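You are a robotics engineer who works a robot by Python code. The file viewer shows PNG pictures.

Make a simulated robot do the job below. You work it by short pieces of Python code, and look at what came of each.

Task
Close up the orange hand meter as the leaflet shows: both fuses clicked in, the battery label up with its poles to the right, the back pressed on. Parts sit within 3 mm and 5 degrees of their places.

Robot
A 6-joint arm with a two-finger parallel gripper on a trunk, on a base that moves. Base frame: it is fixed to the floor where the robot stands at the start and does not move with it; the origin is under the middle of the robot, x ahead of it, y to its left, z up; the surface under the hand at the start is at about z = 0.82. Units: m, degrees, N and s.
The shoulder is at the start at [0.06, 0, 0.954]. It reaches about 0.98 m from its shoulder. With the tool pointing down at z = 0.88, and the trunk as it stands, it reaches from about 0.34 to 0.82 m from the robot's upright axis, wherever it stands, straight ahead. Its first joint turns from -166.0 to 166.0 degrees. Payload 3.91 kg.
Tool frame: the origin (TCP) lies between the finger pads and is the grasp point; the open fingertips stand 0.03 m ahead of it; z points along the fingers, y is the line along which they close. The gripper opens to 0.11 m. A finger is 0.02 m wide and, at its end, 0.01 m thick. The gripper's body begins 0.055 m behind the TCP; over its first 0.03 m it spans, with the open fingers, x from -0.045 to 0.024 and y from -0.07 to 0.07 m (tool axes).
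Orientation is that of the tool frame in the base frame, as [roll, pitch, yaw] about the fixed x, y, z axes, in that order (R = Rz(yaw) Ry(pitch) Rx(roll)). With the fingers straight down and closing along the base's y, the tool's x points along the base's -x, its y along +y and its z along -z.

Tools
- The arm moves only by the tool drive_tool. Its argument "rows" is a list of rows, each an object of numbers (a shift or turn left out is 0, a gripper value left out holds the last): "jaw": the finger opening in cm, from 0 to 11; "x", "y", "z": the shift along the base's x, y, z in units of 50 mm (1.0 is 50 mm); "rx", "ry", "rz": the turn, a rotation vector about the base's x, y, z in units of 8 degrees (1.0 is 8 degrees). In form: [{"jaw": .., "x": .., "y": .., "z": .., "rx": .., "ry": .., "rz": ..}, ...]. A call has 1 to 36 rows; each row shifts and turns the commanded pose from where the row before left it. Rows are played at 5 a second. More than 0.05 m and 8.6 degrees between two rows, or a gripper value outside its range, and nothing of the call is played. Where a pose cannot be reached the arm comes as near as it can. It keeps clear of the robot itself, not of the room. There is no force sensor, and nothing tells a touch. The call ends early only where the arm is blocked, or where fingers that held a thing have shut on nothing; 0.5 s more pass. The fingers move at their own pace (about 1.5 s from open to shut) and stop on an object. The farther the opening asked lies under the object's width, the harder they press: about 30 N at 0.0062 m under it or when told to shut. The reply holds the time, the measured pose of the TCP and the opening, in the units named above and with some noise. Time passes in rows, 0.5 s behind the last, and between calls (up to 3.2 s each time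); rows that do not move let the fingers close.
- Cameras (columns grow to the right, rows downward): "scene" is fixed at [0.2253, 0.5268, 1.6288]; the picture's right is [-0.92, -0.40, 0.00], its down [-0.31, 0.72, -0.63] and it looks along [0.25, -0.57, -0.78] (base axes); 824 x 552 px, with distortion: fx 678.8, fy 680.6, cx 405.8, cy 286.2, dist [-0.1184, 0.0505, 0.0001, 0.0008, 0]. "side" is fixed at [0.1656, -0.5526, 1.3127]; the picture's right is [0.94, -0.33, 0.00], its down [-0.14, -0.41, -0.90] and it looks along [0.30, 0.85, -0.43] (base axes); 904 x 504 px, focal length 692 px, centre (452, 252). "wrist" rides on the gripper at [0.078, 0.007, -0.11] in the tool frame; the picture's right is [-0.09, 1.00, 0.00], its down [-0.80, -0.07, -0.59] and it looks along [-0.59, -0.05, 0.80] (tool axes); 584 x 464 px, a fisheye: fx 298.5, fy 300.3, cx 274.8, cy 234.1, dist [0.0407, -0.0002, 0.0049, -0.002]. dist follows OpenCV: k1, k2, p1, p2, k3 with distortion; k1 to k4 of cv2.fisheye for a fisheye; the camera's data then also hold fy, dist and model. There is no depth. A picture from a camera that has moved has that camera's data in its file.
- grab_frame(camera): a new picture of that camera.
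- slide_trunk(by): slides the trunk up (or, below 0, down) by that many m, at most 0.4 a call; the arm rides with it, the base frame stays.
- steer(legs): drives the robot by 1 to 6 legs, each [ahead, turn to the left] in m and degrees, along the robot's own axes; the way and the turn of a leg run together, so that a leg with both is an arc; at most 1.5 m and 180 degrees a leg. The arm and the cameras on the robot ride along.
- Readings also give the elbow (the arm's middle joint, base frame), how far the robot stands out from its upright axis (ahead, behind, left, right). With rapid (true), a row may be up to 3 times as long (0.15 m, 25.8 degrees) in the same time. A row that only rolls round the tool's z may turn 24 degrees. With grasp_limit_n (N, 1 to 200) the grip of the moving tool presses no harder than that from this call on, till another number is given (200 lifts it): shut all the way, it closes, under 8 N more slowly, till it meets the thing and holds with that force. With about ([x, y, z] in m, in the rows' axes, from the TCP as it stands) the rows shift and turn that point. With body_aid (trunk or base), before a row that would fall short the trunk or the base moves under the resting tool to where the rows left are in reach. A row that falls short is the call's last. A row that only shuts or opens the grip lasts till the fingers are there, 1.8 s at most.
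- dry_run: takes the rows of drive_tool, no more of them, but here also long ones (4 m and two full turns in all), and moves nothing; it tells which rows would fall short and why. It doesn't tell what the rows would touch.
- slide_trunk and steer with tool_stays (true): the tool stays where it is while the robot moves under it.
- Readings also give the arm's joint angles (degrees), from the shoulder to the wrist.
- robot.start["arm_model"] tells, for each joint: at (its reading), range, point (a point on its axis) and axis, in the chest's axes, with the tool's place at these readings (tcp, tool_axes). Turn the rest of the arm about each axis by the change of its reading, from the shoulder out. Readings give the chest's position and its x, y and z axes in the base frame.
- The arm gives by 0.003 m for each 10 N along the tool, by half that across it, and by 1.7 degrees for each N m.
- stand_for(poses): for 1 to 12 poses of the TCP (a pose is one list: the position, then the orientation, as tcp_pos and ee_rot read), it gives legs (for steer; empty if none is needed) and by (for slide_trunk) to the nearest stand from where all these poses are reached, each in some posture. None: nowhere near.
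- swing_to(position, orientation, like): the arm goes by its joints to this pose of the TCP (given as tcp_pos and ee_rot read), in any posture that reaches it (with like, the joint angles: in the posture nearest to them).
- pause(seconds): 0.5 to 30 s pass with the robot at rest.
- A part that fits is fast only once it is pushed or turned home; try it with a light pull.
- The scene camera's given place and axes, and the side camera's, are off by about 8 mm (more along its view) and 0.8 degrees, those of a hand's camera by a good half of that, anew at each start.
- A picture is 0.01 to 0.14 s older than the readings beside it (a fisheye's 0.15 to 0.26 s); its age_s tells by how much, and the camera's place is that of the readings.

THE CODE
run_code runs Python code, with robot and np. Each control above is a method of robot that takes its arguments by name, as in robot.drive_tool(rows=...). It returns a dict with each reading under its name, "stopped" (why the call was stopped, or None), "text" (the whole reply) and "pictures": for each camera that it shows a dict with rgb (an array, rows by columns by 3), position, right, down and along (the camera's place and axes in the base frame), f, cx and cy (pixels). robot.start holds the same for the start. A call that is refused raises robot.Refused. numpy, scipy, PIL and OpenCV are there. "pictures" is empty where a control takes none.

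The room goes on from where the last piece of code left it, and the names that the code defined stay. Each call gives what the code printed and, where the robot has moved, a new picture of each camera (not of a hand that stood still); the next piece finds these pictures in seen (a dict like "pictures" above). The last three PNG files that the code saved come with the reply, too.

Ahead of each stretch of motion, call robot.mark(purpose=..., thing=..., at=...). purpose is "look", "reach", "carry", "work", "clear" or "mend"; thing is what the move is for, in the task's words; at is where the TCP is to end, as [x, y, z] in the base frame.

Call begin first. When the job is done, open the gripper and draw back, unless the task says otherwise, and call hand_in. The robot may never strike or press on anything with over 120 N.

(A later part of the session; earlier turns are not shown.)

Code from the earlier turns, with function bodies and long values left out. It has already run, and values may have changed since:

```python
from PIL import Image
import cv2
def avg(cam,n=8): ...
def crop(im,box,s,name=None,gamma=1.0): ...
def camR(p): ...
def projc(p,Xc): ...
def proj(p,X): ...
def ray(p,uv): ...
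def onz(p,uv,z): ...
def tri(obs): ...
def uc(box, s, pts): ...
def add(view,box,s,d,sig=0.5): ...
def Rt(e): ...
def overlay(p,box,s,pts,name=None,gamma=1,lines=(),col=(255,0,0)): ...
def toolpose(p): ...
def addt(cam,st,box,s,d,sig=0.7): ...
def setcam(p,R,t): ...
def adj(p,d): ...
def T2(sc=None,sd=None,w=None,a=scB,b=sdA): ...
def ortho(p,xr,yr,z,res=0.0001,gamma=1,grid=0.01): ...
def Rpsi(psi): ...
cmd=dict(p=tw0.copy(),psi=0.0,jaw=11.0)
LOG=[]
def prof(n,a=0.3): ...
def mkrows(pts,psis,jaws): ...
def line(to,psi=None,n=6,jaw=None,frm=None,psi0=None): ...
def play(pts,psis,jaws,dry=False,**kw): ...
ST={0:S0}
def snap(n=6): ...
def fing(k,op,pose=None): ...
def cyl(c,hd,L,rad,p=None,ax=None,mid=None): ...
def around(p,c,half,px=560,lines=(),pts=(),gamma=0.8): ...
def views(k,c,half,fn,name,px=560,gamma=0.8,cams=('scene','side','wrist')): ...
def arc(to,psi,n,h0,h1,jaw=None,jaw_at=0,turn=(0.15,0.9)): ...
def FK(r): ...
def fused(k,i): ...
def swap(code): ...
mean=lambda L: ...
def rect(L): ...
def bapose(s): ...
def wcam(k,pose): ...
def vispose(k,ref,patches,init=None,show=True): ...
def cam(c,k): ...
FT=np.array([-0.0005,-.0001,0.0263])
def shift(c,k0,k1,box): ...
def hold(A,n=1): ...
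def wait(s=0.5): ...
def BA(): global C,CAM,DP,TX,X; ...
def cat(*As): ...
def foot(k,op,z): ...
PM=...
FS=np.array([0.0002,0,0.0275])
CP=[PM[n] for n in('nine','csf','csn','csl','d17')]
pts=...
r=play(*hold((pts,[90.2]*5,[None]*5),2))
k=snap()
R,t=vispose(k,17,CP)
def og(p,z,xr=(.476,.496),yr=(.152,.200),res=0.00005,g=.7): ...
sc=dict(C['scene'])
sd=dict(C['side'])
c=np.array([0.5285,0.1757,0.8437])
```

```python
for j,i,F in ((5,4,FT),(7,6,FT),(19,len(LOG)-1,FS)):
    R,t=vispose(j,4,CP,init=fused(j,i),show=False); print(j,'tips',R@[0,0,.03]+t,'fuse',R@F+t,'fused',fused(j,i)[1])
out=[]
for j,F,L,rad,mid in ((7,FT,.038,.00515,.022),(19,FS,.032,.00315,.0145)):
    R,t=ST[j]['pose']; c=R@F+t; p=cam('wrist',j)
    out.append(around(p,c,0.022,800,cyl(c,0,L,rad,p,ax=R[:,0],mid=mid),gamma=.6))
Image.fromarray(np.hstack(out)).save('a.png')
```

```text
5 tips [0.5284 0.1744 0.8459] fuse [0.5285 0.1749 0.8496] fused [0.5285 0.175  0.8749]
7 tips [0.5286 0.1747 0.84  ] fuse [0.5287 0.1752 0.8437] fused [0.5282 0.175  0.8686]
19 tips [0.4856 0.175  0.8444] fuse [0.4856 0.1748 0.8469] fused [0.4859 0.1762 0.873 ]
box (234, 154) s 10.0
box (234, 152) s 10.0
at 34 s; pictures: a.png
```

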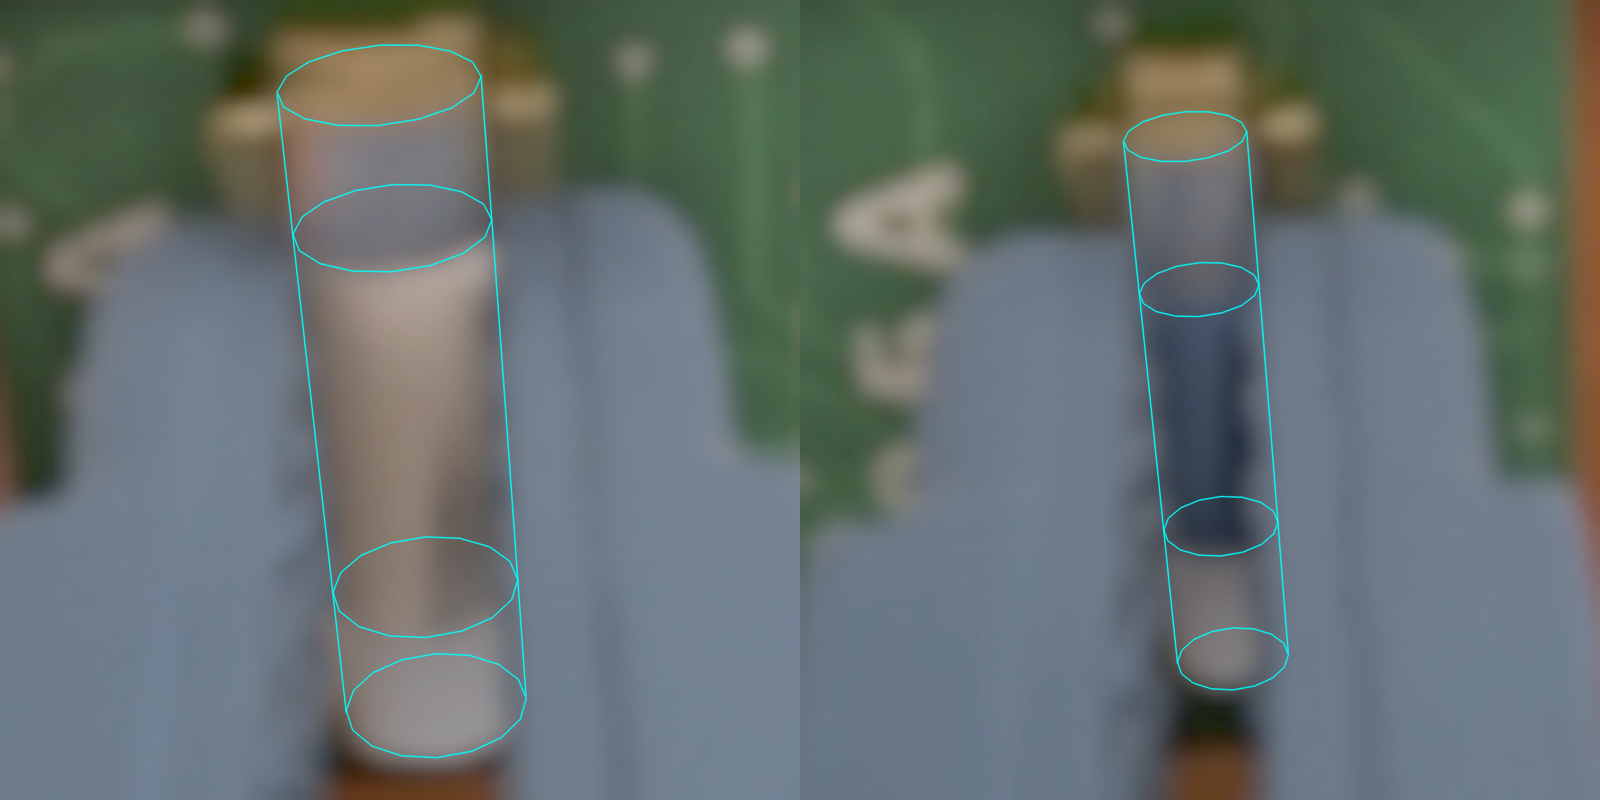

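```python
PP=[PM[n] for n in('scf','scn','plf','pln')]
n=len(LOG)
vispose(17,4,CP,init=fused(17,n-3),show=False)
for j,i in ((18,n-2),(19,n-1)):
    a=vispose(j,17,PP,init=fused(j,i),show=False); b=vispose(j,17,CP,init=a,show=False)
    print(j,'plate',a[0]@[0,0,.03]+a[1],'case',b[0]@[0,0,.03]+b[1])
for nm,c,b in (('9v','wrist',(335,160,378,210)),('big','wrist',(165,160,215,225)),('scf','wrist',(130,98,155,122)),('scn','wrist',(400,78,425,102)),('sc9v','scene',(343,402,372,435)),('schand','scene',(275,340,355,385))):
    print(nm,shift(c,18,19,b))
```

```text
18 plate [0.4857 0.1746 0.8446] case [0.4856 0.1747 0.8446]
19 plate [0.4857 0.1752 0.8445] case [0.4856 0.175  0.8444]
9v [0.0906 0.0937]
big [-0.1565 -0.4664]
scf [ 0.1137 -1.5655]
scn [0.6376 0.4199]
sc9v [0.0204 0.1037]
schand [0.0803 0.2971]
at 34 s; pictures: none, as the robot has not moved
```

```python
pts=[np.array(v) for v in ([0.4855,0.1761,0.8750],[0.4855,0.1766,0.8752],[0.4855,0.1766,0.8748],[0.4855,0.1766,0.8730],[0.4855,0.1766,0.8710])]
r=play(*hold((pts,[90.1]*5,[None]*5),2)); k=snap(); print(FK(r)[1])
a=vispose(k,17,PP); R,t=vispose(k,17,CP,init=a); c=R@FS+t; print('fuse',c)
views(k,c,0.026,lambda p:[],'a.png',gamma=.6)
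```

```text
stopped None t 35.1 cmd {'p': array([0.4855, 0.1766, 0.871 ]), 'psi': 90.1, 'jaw': 0} 
 tcp [0.4863, 0.1765, 0.8738] [-179.9, -0.2, -89.6] open 0.0054 joints [-22.7, 20.4, 0.0, 115.2, -0.3, 44.3, -67.5] chest [0.0007, -0.0004, 0.9542]
state 20 [0.4852 0.1769 0.8746] err mm [-0.3429  0.3294  3.6004] [-0.1573 -0.1878  0.2521]
[0.4856 0.1773 0.8733]
vis [0.4849 0.1758 0.8741] err mm [-0.571  -0.8281  3.085 ] rot [-0.182  -0.1506  0.3618] d [-0.7313 -1.2462  0.3424 -0.2162  0.089   1.2412] ncc [0.9918 0.99   0.9889 0.9612]
vis [0.4855 0.1759 0.8741] err mm [ 0.024  -0.7009  3.0812] rot [-0.1288 -0.0691 -0.0026] d [ 0.595   0.1272 -0.0038  0.932   1.416  -6.3612] ncc [0.9987 0.9914 0.9978 0.9948 0.9829]
fuse [0.4856 0.1756 0.8466]
box (300, 383) s 14.0
box (478, 300) s 14.736842105263158
box (226, 144) s 5.833333333333333
at 35 s; pictures: scene, wrist, side, a.png
```

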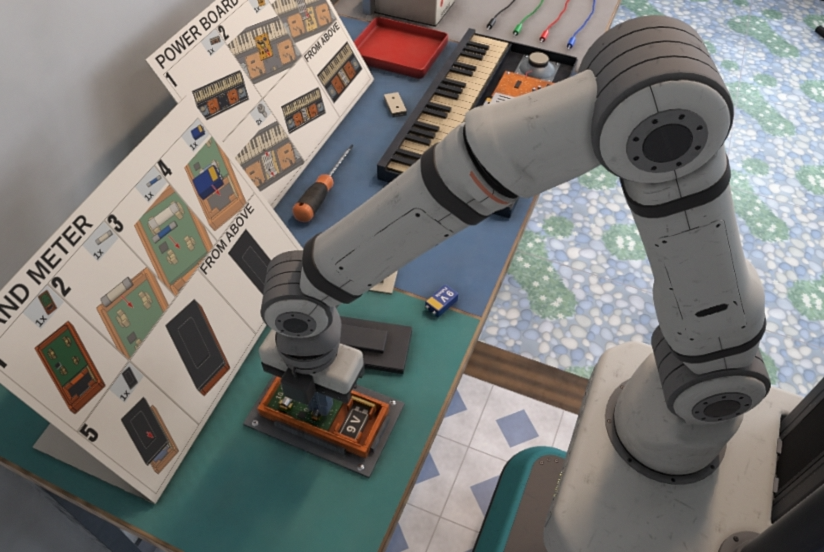

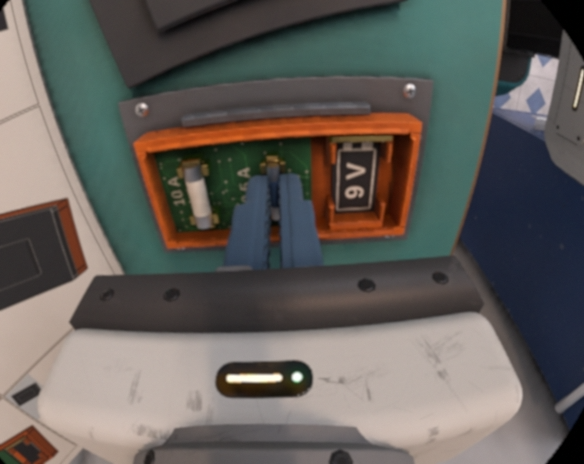

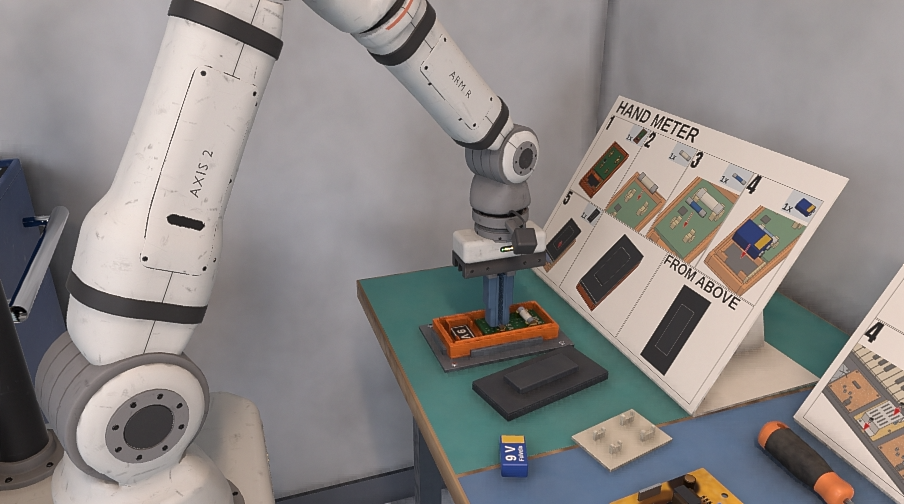

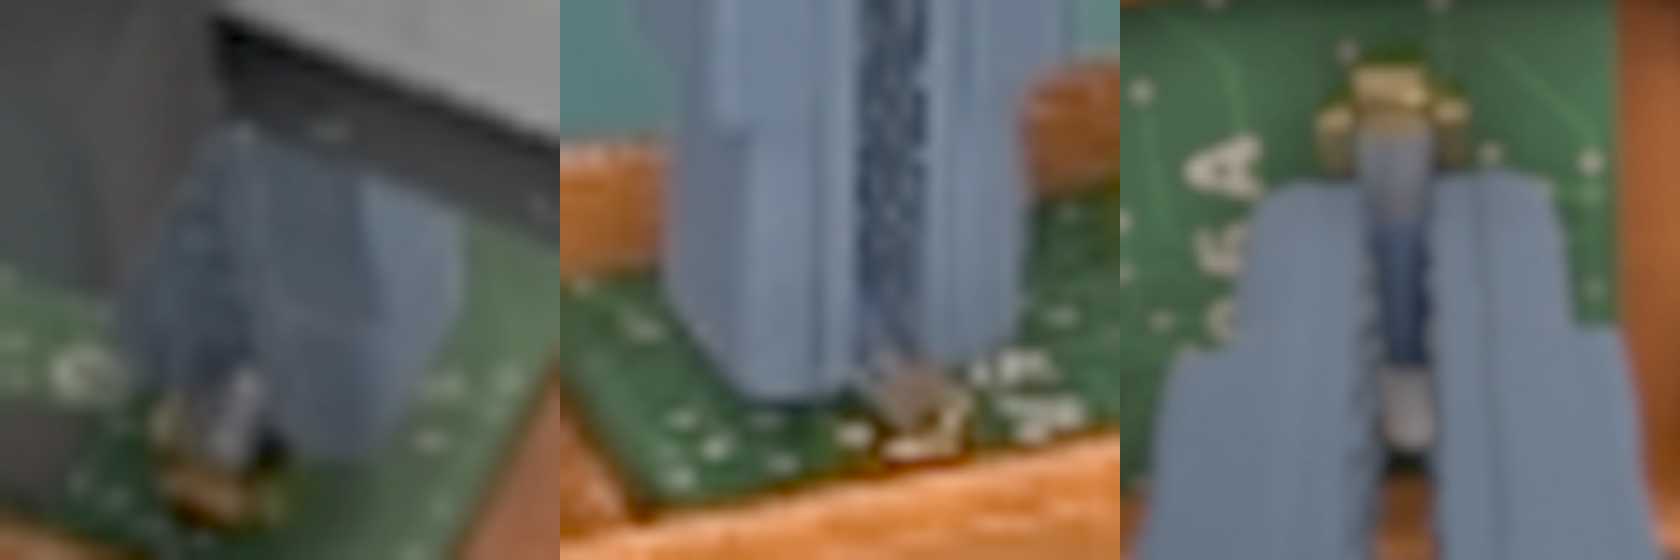

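```python
robot.mark(purpose='work',thing='small fuse',at=[0.4856,0.1764,0.868])
r=play(*hold(line([0.4855,0.1764,0.8655],90.1,5),2)); k=snap(); print(FK(r)[1])
a=vispose(k,17,PP); R,t=vispose(k,17,CP,init=a); c=R@FS+t; print('fuse',c)
views(k,c,0.026,lambda p:[],'a.png',gamma=.6)
```

```text
stopped None t 36.6 cmd {'p': array([0.4855, 0.1764, 0.8655]), 'psi': np.float64(90.1), 'jaw': 0} 
 tcp [0.4862, 0.1763, 0.8737] [-179.7, 0.3, -89.5] open 0.0054 joints [-22.4, 20.4, 0.0, 115.4, 0.2, 43.9, -68.1] chest [-0.0014, 0.0014, 0.9542]
state 21 [0.484  0.1768 0.873 ] err mm [-1.5261  0.4464  7.458 ] [ 0.3194 -0.261   0.2671]
[0.4859 0.1762 0.8723]
vis [0.4849 0.1756 0.8741] err mm [-0.5635 -0.8147  8.5561] rot [ 0.2739 -0.2296  0.3447] d [-0.5727 -0.7999  1.2462 -0.2601  0.5852  0.6199] ncc [0.9902 0.9928 0.9861 0.9686]
vis [0.4855 0.1757 0.8739] err mm [-0.0037 -0.7148  8.4388] rot [ 0.3046 -0.1742  0.0054] d [ 0.5599  0.0999 -0.1174  0.5449  0.9823 -5.9189] ncc [0.9989 0.9926 0.9979 0.9966 0.9834]
fuse [0.4856 0.1756 0.8464]
box (300, 383) s 14.0
box (478, 300) s 14.736842105263158
box (226, 144) s 5.833333333333333
at 37 s; pictures: scene, wrist, side, a.png
```

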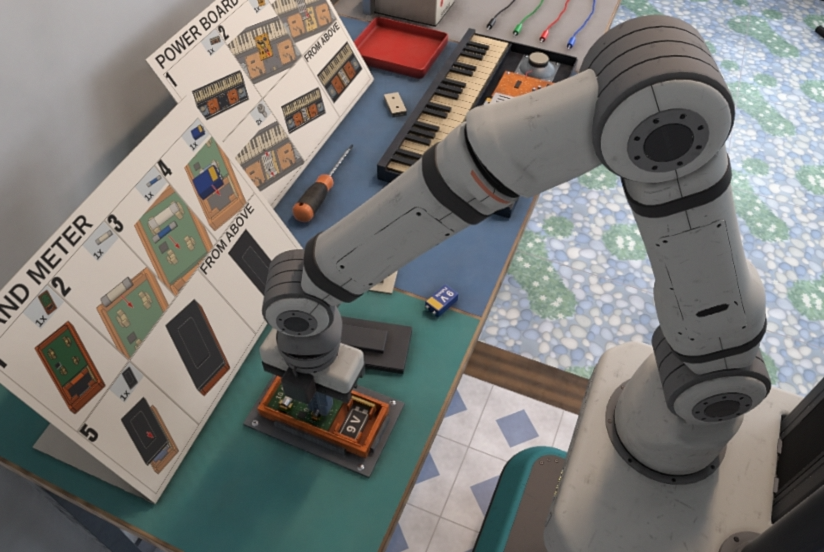

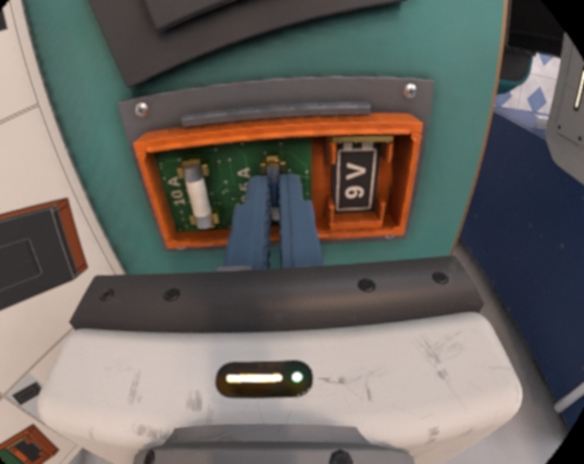

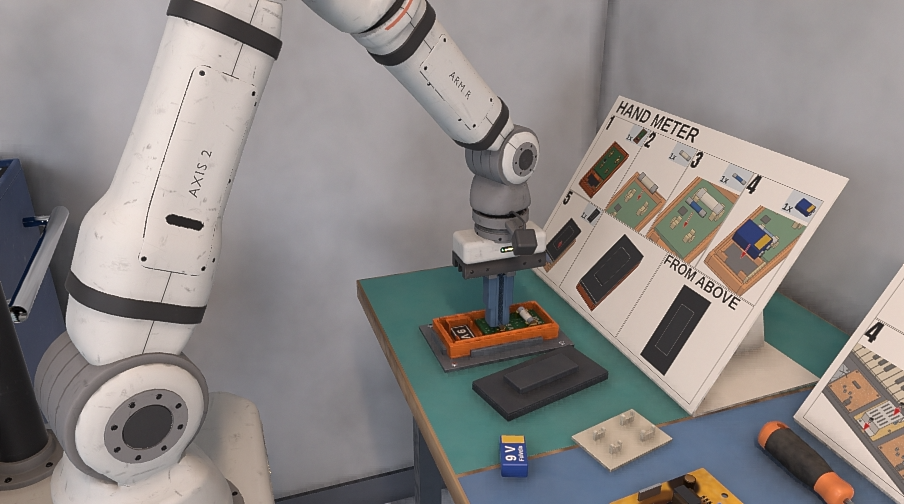

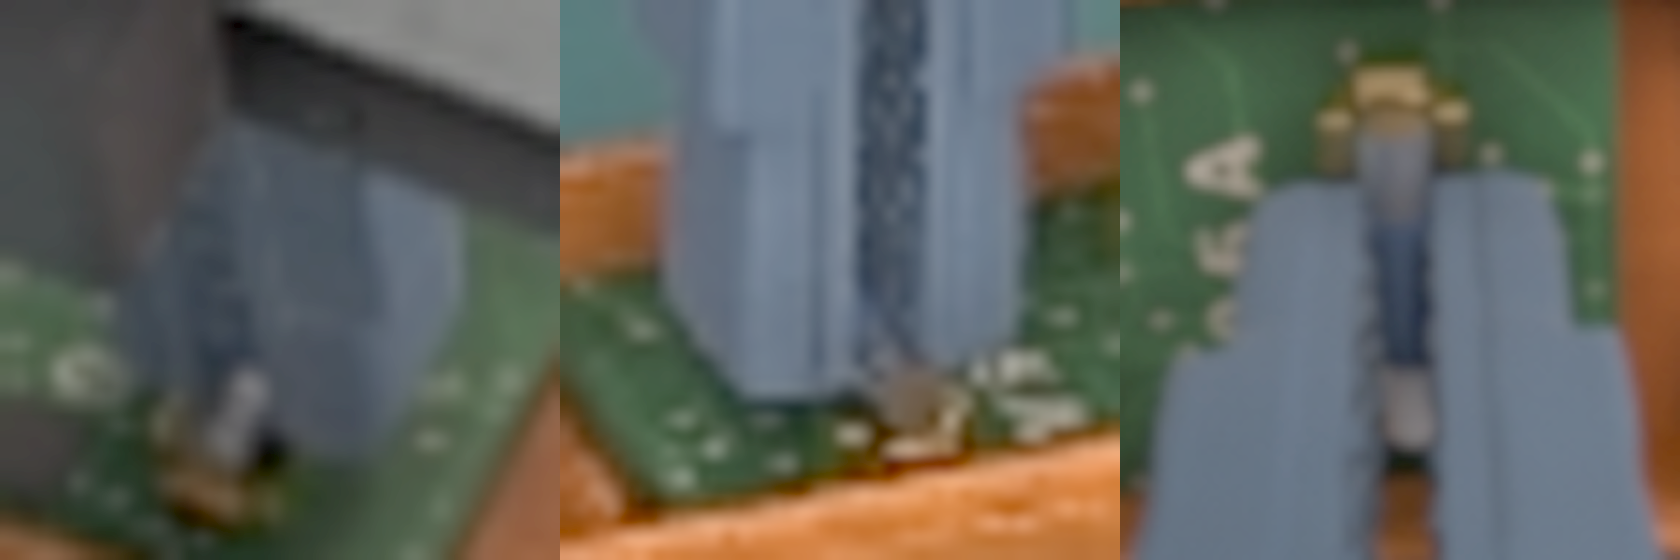

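```python
A=line([0.4855,0.1763,0.8740],90.1,3)
A=cat(hold(A,1),([A[0][-1]]*3,[90.1]*3,[1.25,None,None]))
r=play(*A); k=snap(); print(FK(r)[1])
a=vispose(k,17,PP); R,t=vispose(k,17,CP,init=a)
c=np.array([0.4856,0.1756,0.8417])
views(k,c,0.026,lambda p:[],'a.png',gamma=.6)
views(k,c,0.026,lambda p:cyl(c,90,.032,.00315,p,mid=.0145),'b.png',gamma=.6)
```

```text
stopped None t 38.3 cmd {'p': array([0.4855, 0.1763, 0.874 ]), 'psi': 90.1, 'jaw': 1.25} 
 tcp [0.4854, 0.1763, 0.8736] [179.9, -0.2, -89.6] open 0.0122 joints [-22.5, 20.3, 0.0, 115.2, -0.2, 44.5, -67.7] chest [0.001, -0.0, 0.9536]
state 22 [0.4847 0.1766 0.8738] err mm [-0.8201  0.2969 -0.1983] [-0.0682 -0.0237  0.2235]
[0.4856 0.1758 0.8735]
vis [0.4851 0.1754 0.8752] err mm [-0.3793 -0.9     1.1692] rot [-0.135  -0.0102  0.334 ] d [-0.1902 -0.7461  1.5748 -0.0547 -0.2732  1.3442] ncc [0.9808 0.994  0.9708 0.9915]
vis [0.4859 0.176  0.8751] err mm [ 0.3598 -0.3359  1.0523] rot [-0.1116  0.0683  0.0559] d [ 0.7392  0.5641 -0.1169  0.4047  1.3647 -4.8554] ncc [0.9988 0.9965 0.9954 0.9957 0.9817]
box (301, 386) s 14.736842105263158
box (478, 303) s 14.736842105263158
box (228, 141) s 6.086956521739131
box (301, 386) s 14.736842105263158
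box (478, 303) s 14.736842105263158
box (228, 141) s 6.086956521739131
at 38 s; pictures: scene, wrist, side, a.png, b.png
```

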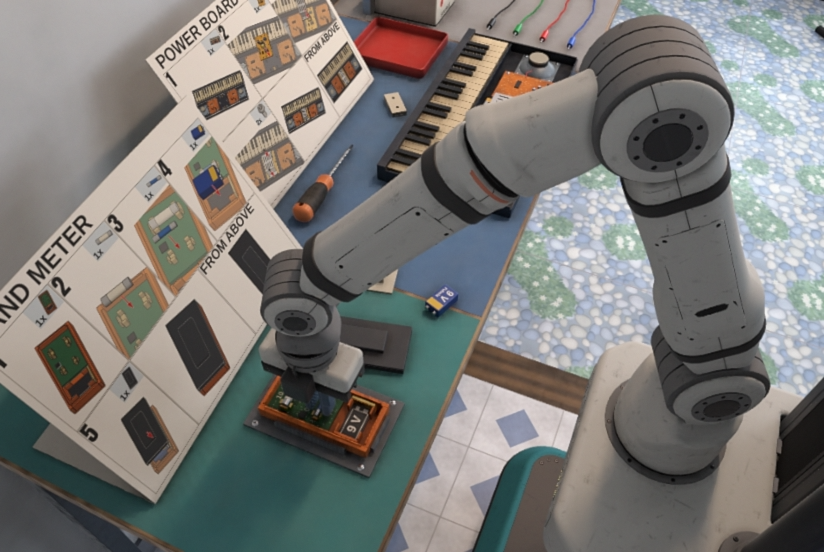

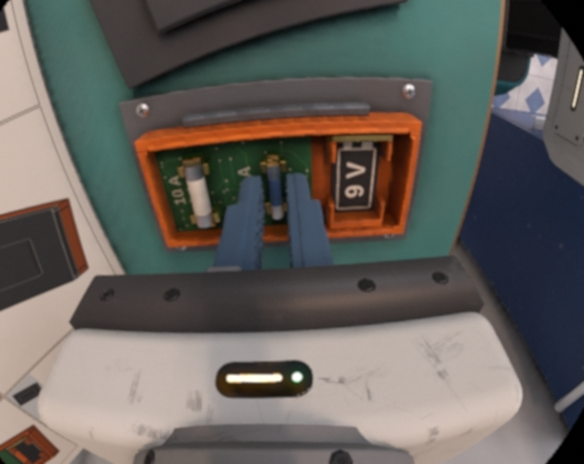

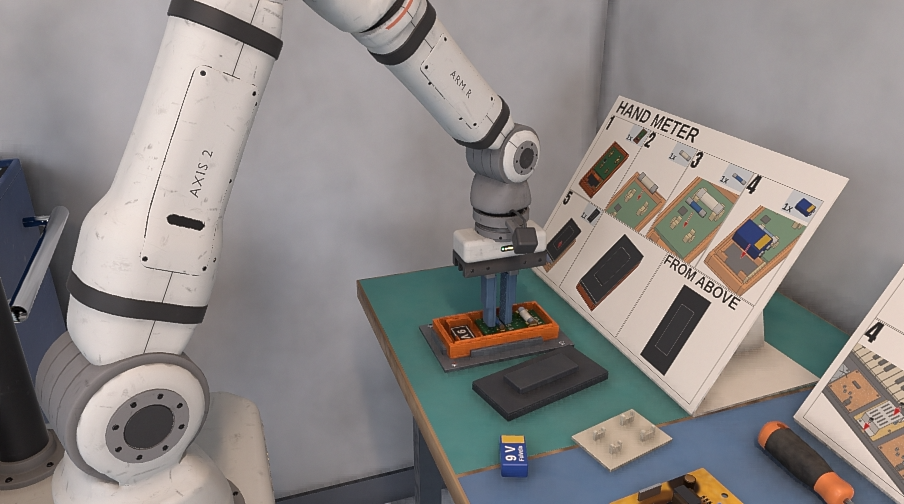

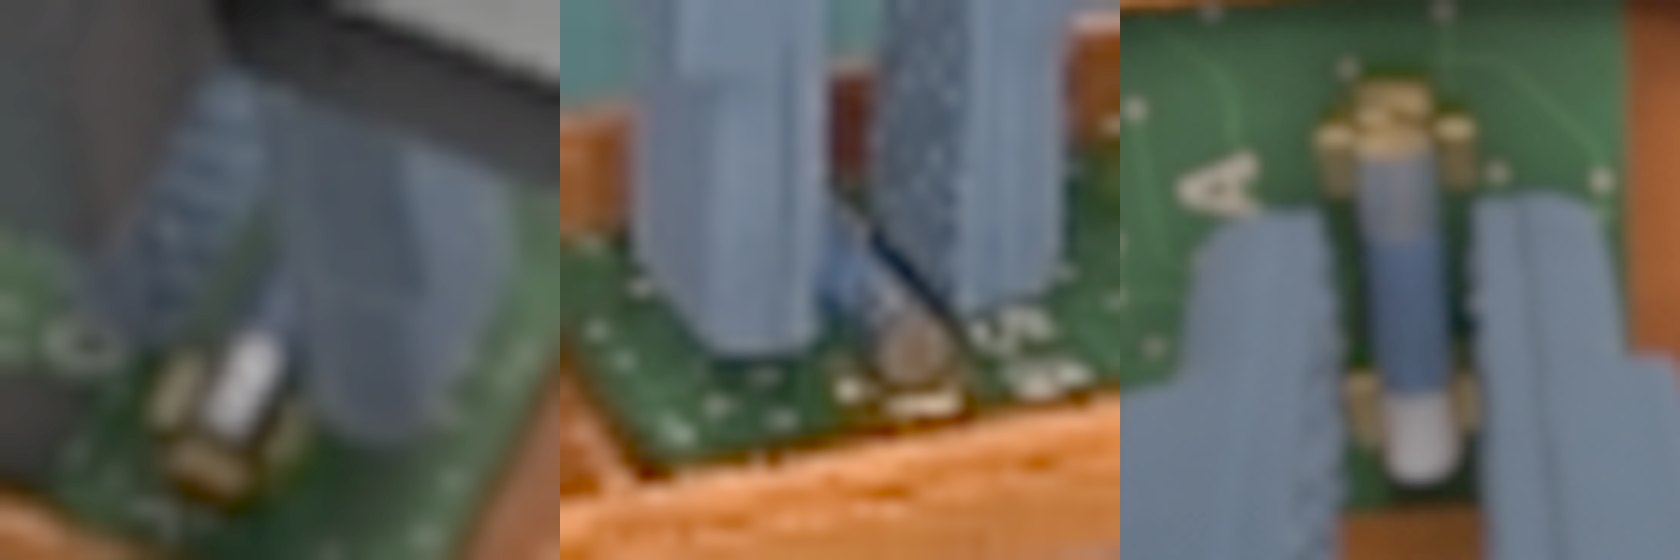

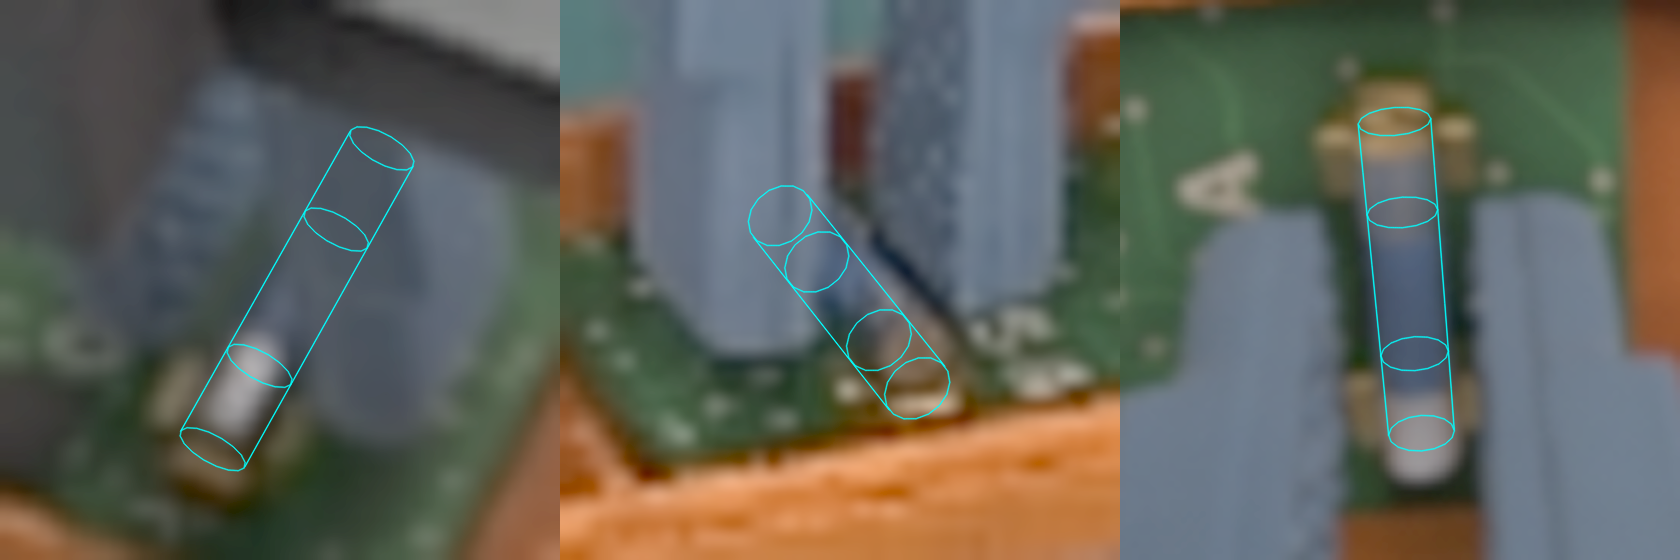

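```python
up=np.array([0.4853,0.1762,0.8810])
A=cat(line(up,90.1,2),([up,up],[90.1]*2,[None,0]),hold(line([0.4853,0.1762,0.8690],90.1,7,frm=up),2))
r=play(*A); k=snap(); print(FK(r)[1])
a=vispose(k,17,PP); R,t=vispose(k,17,CP,init=a)
views(k,c,0.026,lambda p:[],'a.png',gamma=.6)
```

```text
stopped None t 41.4 cmd {'p': array([0.4853, 0.1762, 0.869 ]), 'psi': np.float64(90.1), 'jaw': 0} 
 tcp [0.4859, 0.1784, 0.8749] [-179.9, -0.1, -90.1] open 0.0 joints [-22.6, 20.4, 0.0, 115.0, -0.2, 44.5, -67.2] chest [0.0001, -0.0005, 0.9541]
state 23 [0.4856 0.1757 0.8759] err mm [ 0.2922 -0.5385  6.9183] [-0.004  -0.2577 -0.2647]
[0.4866 0.1771 0.8742]
vis [0.4853 0.176  0.8753] err mm [-0.0491 -0.2011  6.308 ] rot [-0.0694 -0.1437 -0.1005] d [-0.9073 -1.0793  0.5115 -0.0954  0.4569  1.8349] ncc [0.9863 0.9926 0.9817 0.9805]
vis [0.486  0.1765 0.8753] err mm [0.7107 0.3163 6.2896] rot [-0.0005 -0.0946 -0.4318] d [ 0.7598  0.5174 -0.0184  1.2104  0.8524 -5.7809] ncc [0.9985 0.992  0.9966 0.9937 0.9891]
box (301, 386) s 14.736842105263158
box (478, 303) s 14.736842105263158
box (229, 139) s 6.086956521739131
at 41 s; pictures: scene, wrist, side, a.png
```

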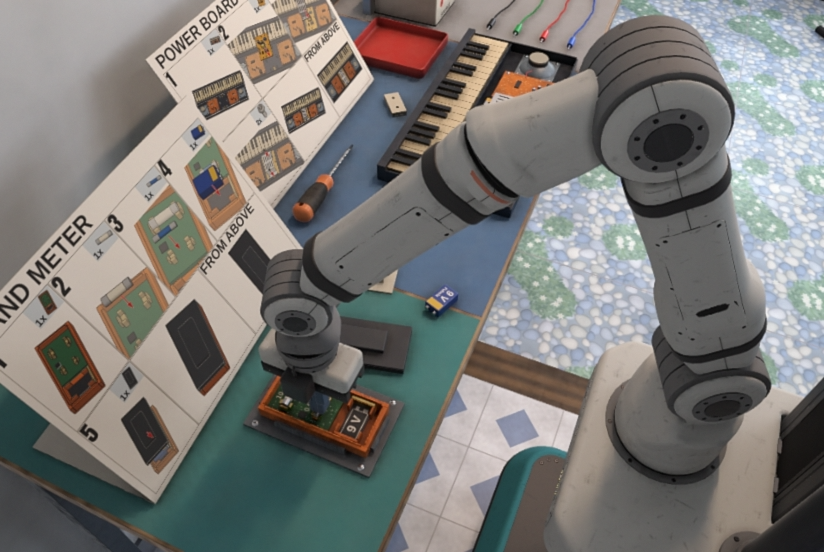

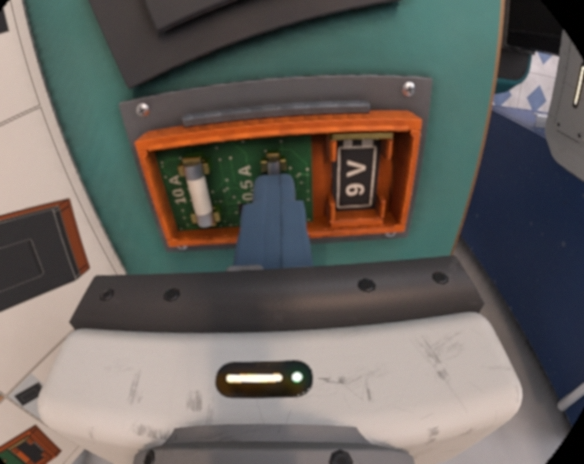

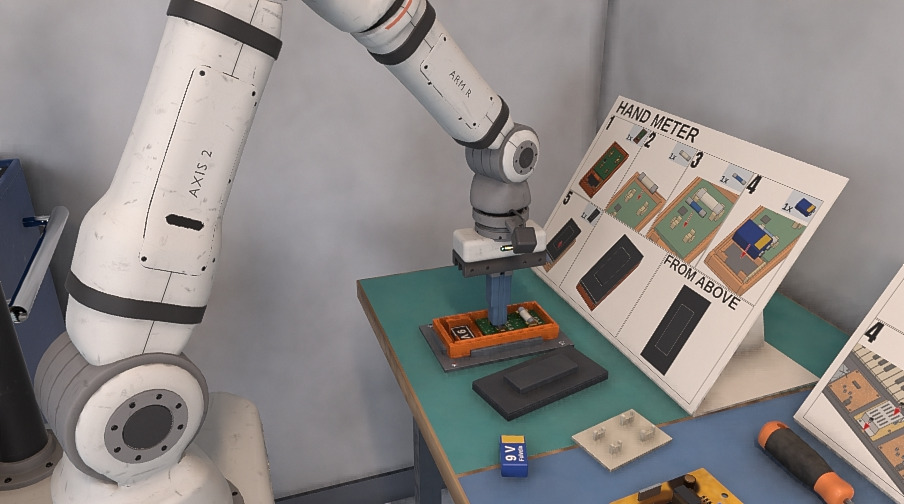

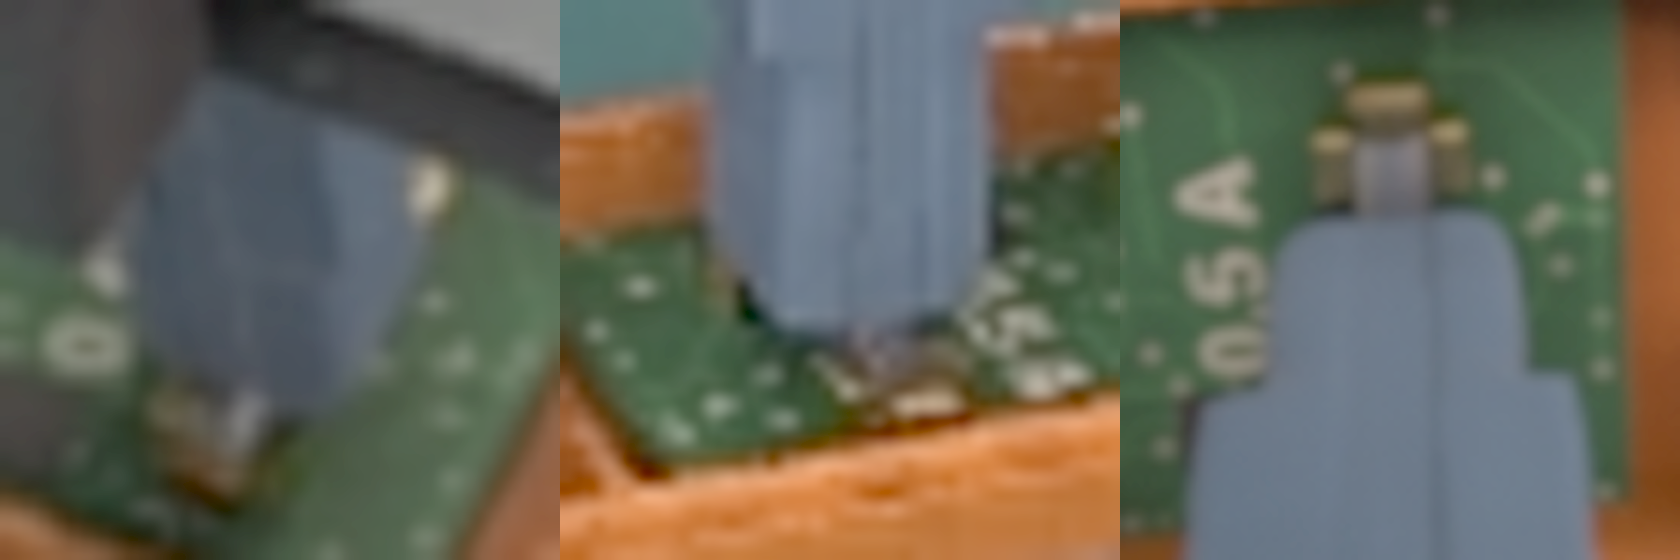

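```python
r=play(*hold(line([0.4853,0.1762,0.8660],90.1,2),2)); k=snap(); print(FK(r)[1])
a=vispose(k,17,PP); R,t=vispose(k,17,CP,init=a)
def box(c,hd,L,W,z0,z1):
    a=np.array([np.cos(np.radians(hd)),np.sin(np.radians(hd))]); b=np.array([-a[1],a[0]])
    q=np.array([np.array(c[:2])+a*L/2*i+b*W/2*j for i,j in((1,1),(1,-1),(-1,-1),(-1,1),(1,1))])
    return [np.c_[q,np.full(5,z)] for z in {z0,z1}]+[np.array([[*p,z0],[*p,z1]]) for p in q[:4]]
hd=69.4; a=np.array([np.cos(np.radians(hd)),np.sin(np.radians(hd)),0])
BT=np.array([0.4136,-0.0381,0.837])-a*0.0158; print(BT)
fn=lambda p:box(BT,hd,.045,.0262,.8205,.837)
views(1,BT-[0,0,.008],0.036,fn,'a.png',gamma=.6)
views(1,BT-[0,0,.008],0.036,lambda p:[],'b.png',gamma=.6)
Image.fromarray(np.hstack([ortho(p,(.402,.468),(.135,.216),0.8435,0.00014,0.7) for p in (sc,cam('wrist',17),sd)])).save('c.png')
```

```text
stopped None t 42.4 cmd {'p': array([0.4853, 0.1762, 0.866 ]), 'psi': np.float64(90.1), 'jaw': 0} 
 tcp [0.4862, 0.1782, 0.8745] [-179.9, 0.0, -90.1] open 0.0 joints [-22.5, 20.5, 0.0, 115.0, -0.1, 44.4, -67.2] chest [-0.0003, -0.0004, 0.954]
state 24 [0.4859 0.1755 0.8755] err mm [ 0.5859 -0.7087  9.5459] [ 0.0128 -0.2935 -0.283 ]
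[0.487  0.1767 0.8733]
vis [0.4855 0.1759 0.8758] err mm [ 0.2156 -0.3059  9.7745] rot [-0.0132 -0.2164 -0.1561] d [-0.9974 -0.8766  1.6242 -0.1738 -0.7621  1.9667] ncc [0.9926 0.9941 0.9886 0.9795]
vis [0.4861 0.1765 0.8758] err mm [0.8294 0.2675 9.8054] rot [ 0.0668 -0.1625 -0.4491] d [ 0.6139  0.5733  0.0308  1.4059  0.9373 -5.1107] ncc [0.999  0.9939 0.9971 0.9966 0.997 ]
[ 0.408  -0.0529  0.837 ]
box (417, 275) s 11.666666666666666
box (480, 422) s 8.484848484848484
box (405, 144) s 7.0
box (417, 275) s 11.666666666666666
box (480, 422) s 8.484848484848484
box (405, 144) s 7.0
at 42 s; pictures: scene, wrist, side, a.png, b.png, c.png
```

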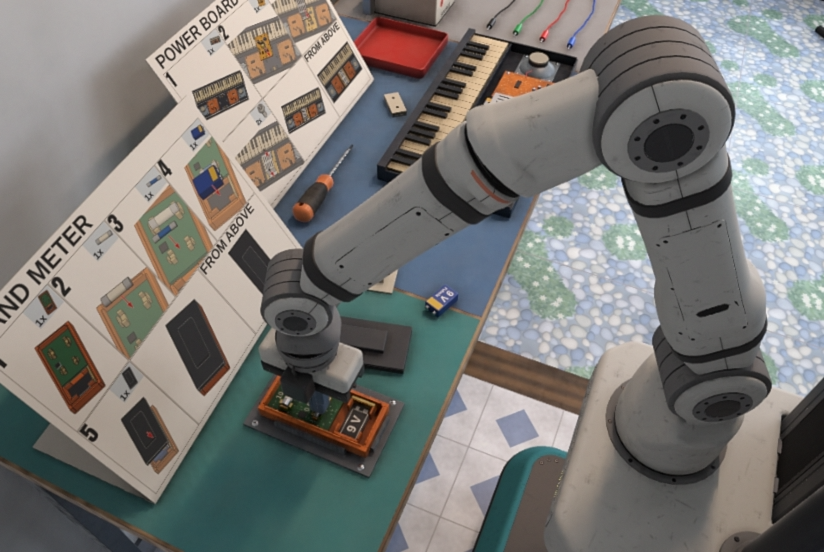

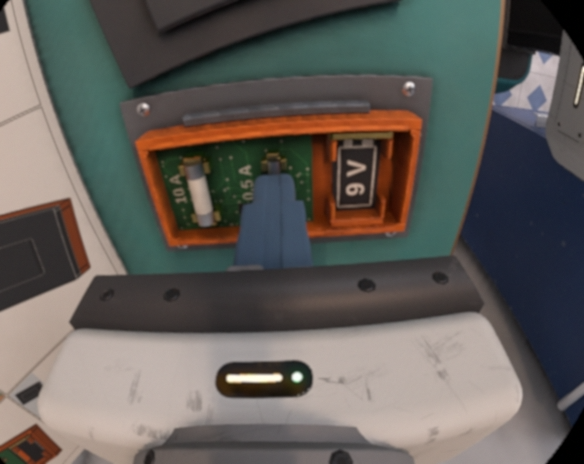

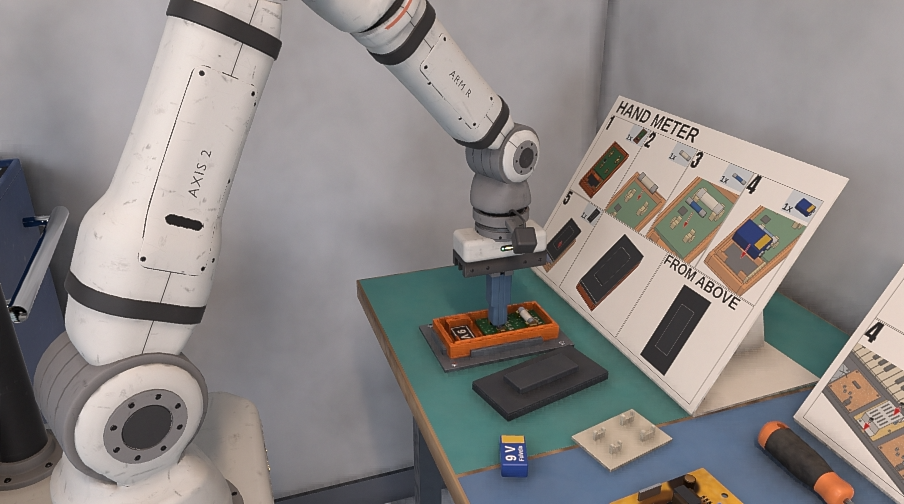

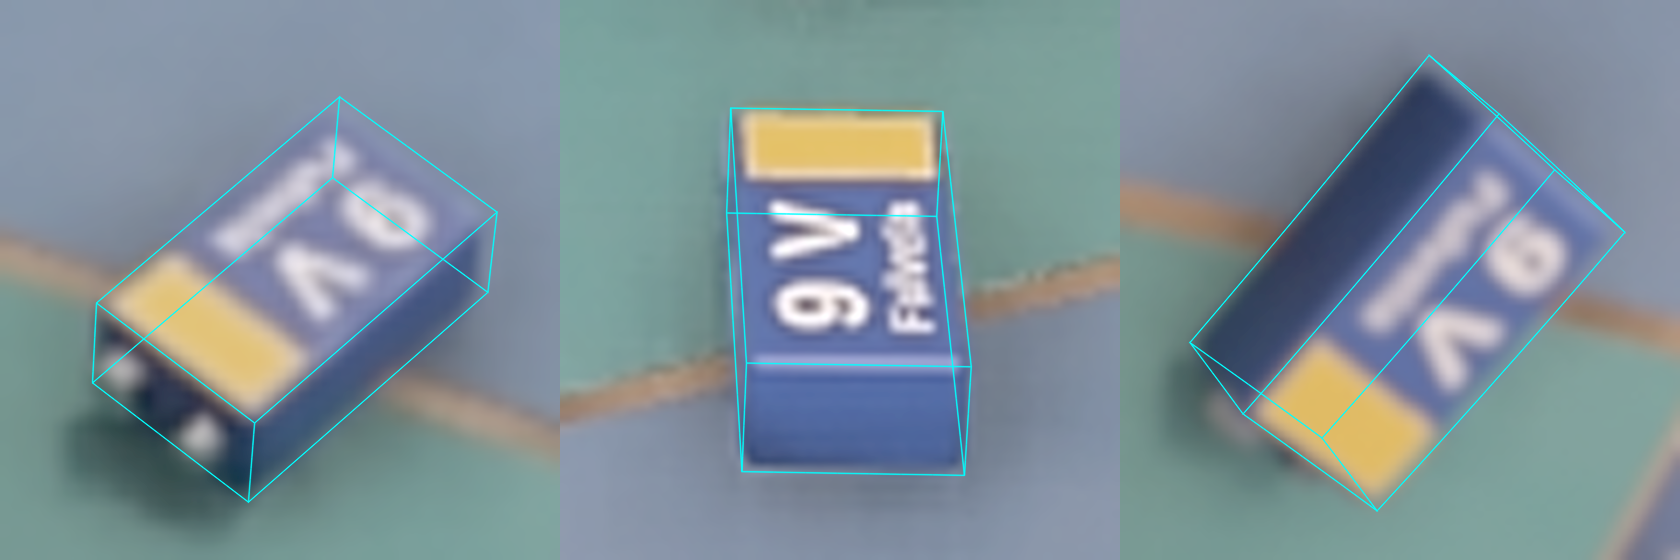

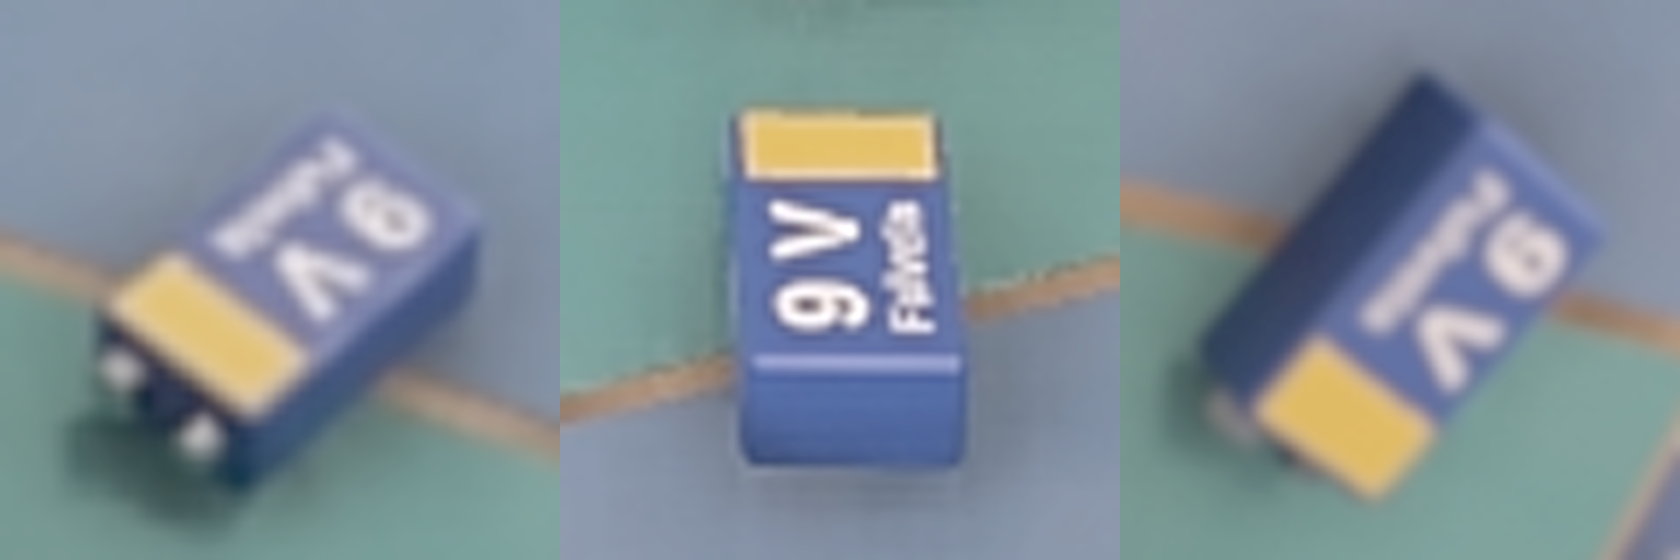

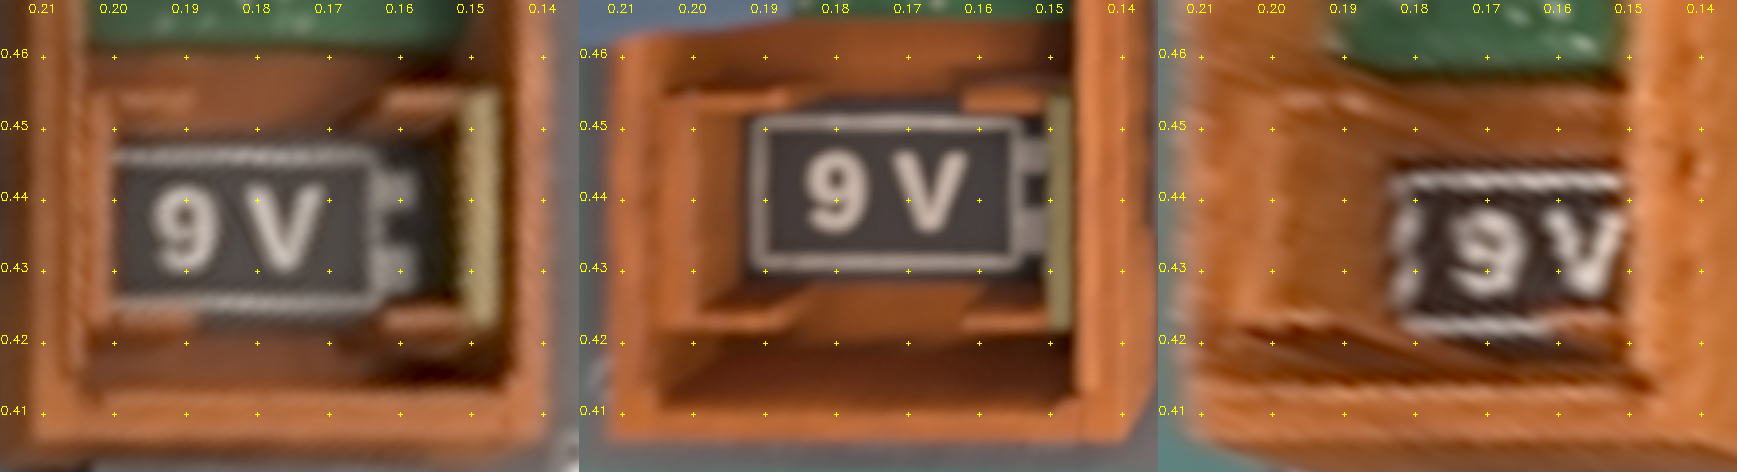

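```python
print([shift('side',21,j,(458,232,540,275)) for j in (22,23,24)])
G=BT+a*0.002; G[2]=0.8595
robot.mark(purpose='clear',thing='small fuse',at=[0.4853,0.1762,0.878])
p0=cmd['p'].copy(); cmd['p']=np.array([0.4853,0.1762,0.8755]); A=arc(G,69.4,14,0.045,0.06,jaw=4.0,jaw_at=2); cmd['p']=p0
r=play([p0+[0,0,.004],p0+[0,0,.0095]],[90.1]*2,[None]*2)
robot.mark(purpose='reach',thing='battery',at=[float(v) for v in G])
A=hold(A,1); play(*A,dry=True); r=play(*A); k=snap(); print(FK(r)[1])
ST[k]['pose']=fused(k,len(LOG)-1)
views(k,BT-[0,0,.008],0.036,lambda p:fn(p)+fing(k,.04),'a.png',gamma=.6)
c=np.array([0.4853,0.1754,0.841]); cb=np.array([0.5282,0.1756,0.843])
views(k,(c+cb)/2,0.042,lambda p:[],'b.png',gamma=.6,px=850,cams=('scene','side'))
views(k,(c+cb)/2,0.042,lambda p:cyl(c,90,.032,.00315,p)+cyl(cb,90,.038,.00515,p),'c.png',gamma=.6,px=850,cams=('scene','side'))
```

```text
[array([ 0.4383, -1.1108]), array([-0.2701, -1.4511]), array([-0.0679, -1.4128])]
stopped None t 43.1 cmd {'p': array([0.4853, 0.1762, 0.8755]), 'psi': 90.1, 'jaw': 0} 
 tcp [0.4866, 0.1763, 0.8744] [180.0, -0.1, -90.1] open 0.0 joints [-22.5, 20.2, 0.0, 115.1, -0.1, 44.7, -67.2] chest [-0.0001, -0.0013, 0.9526]
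15 0.5711120608321192 0.27368538538005893
every row is in reach
stopped None t 46.2 cmd {'p': array([ 0.4087, -0.051 ,  0.8595]), 'psi': np.float64(69.4), 'jaw': 4.0} 
 tcp [0.4083, -0.0504, 0.8573] [180.0, 0.3, -110.4] open 0.0399 joints [8.5, 9.7, 0.0, 134.5, 0.4, 35.6, -78.5] chest [-0.0002, -0.0013, 0.9529]
state 25 [ 0.4087 -0.0516  0.8595] err mm [-0.0514 -0.5364  0.0377] [ 0.1579 -0.2561  0.2451]
[ 0.4087 -0.0512  0.8581]
box (417, 275) s 11.666666666666666
box (480, 422) s 8.484848484848484
box (208, 121) s 4.242424242424242
box (274, 367) s 13.28125
box (480, 289) s 13.709677419354838
box (274, 367) s 13.28125
box (480, 289) s 13.709677419354838
at 46 s; pictures: scene, wrist, side, a.png, b.png, c.png
```

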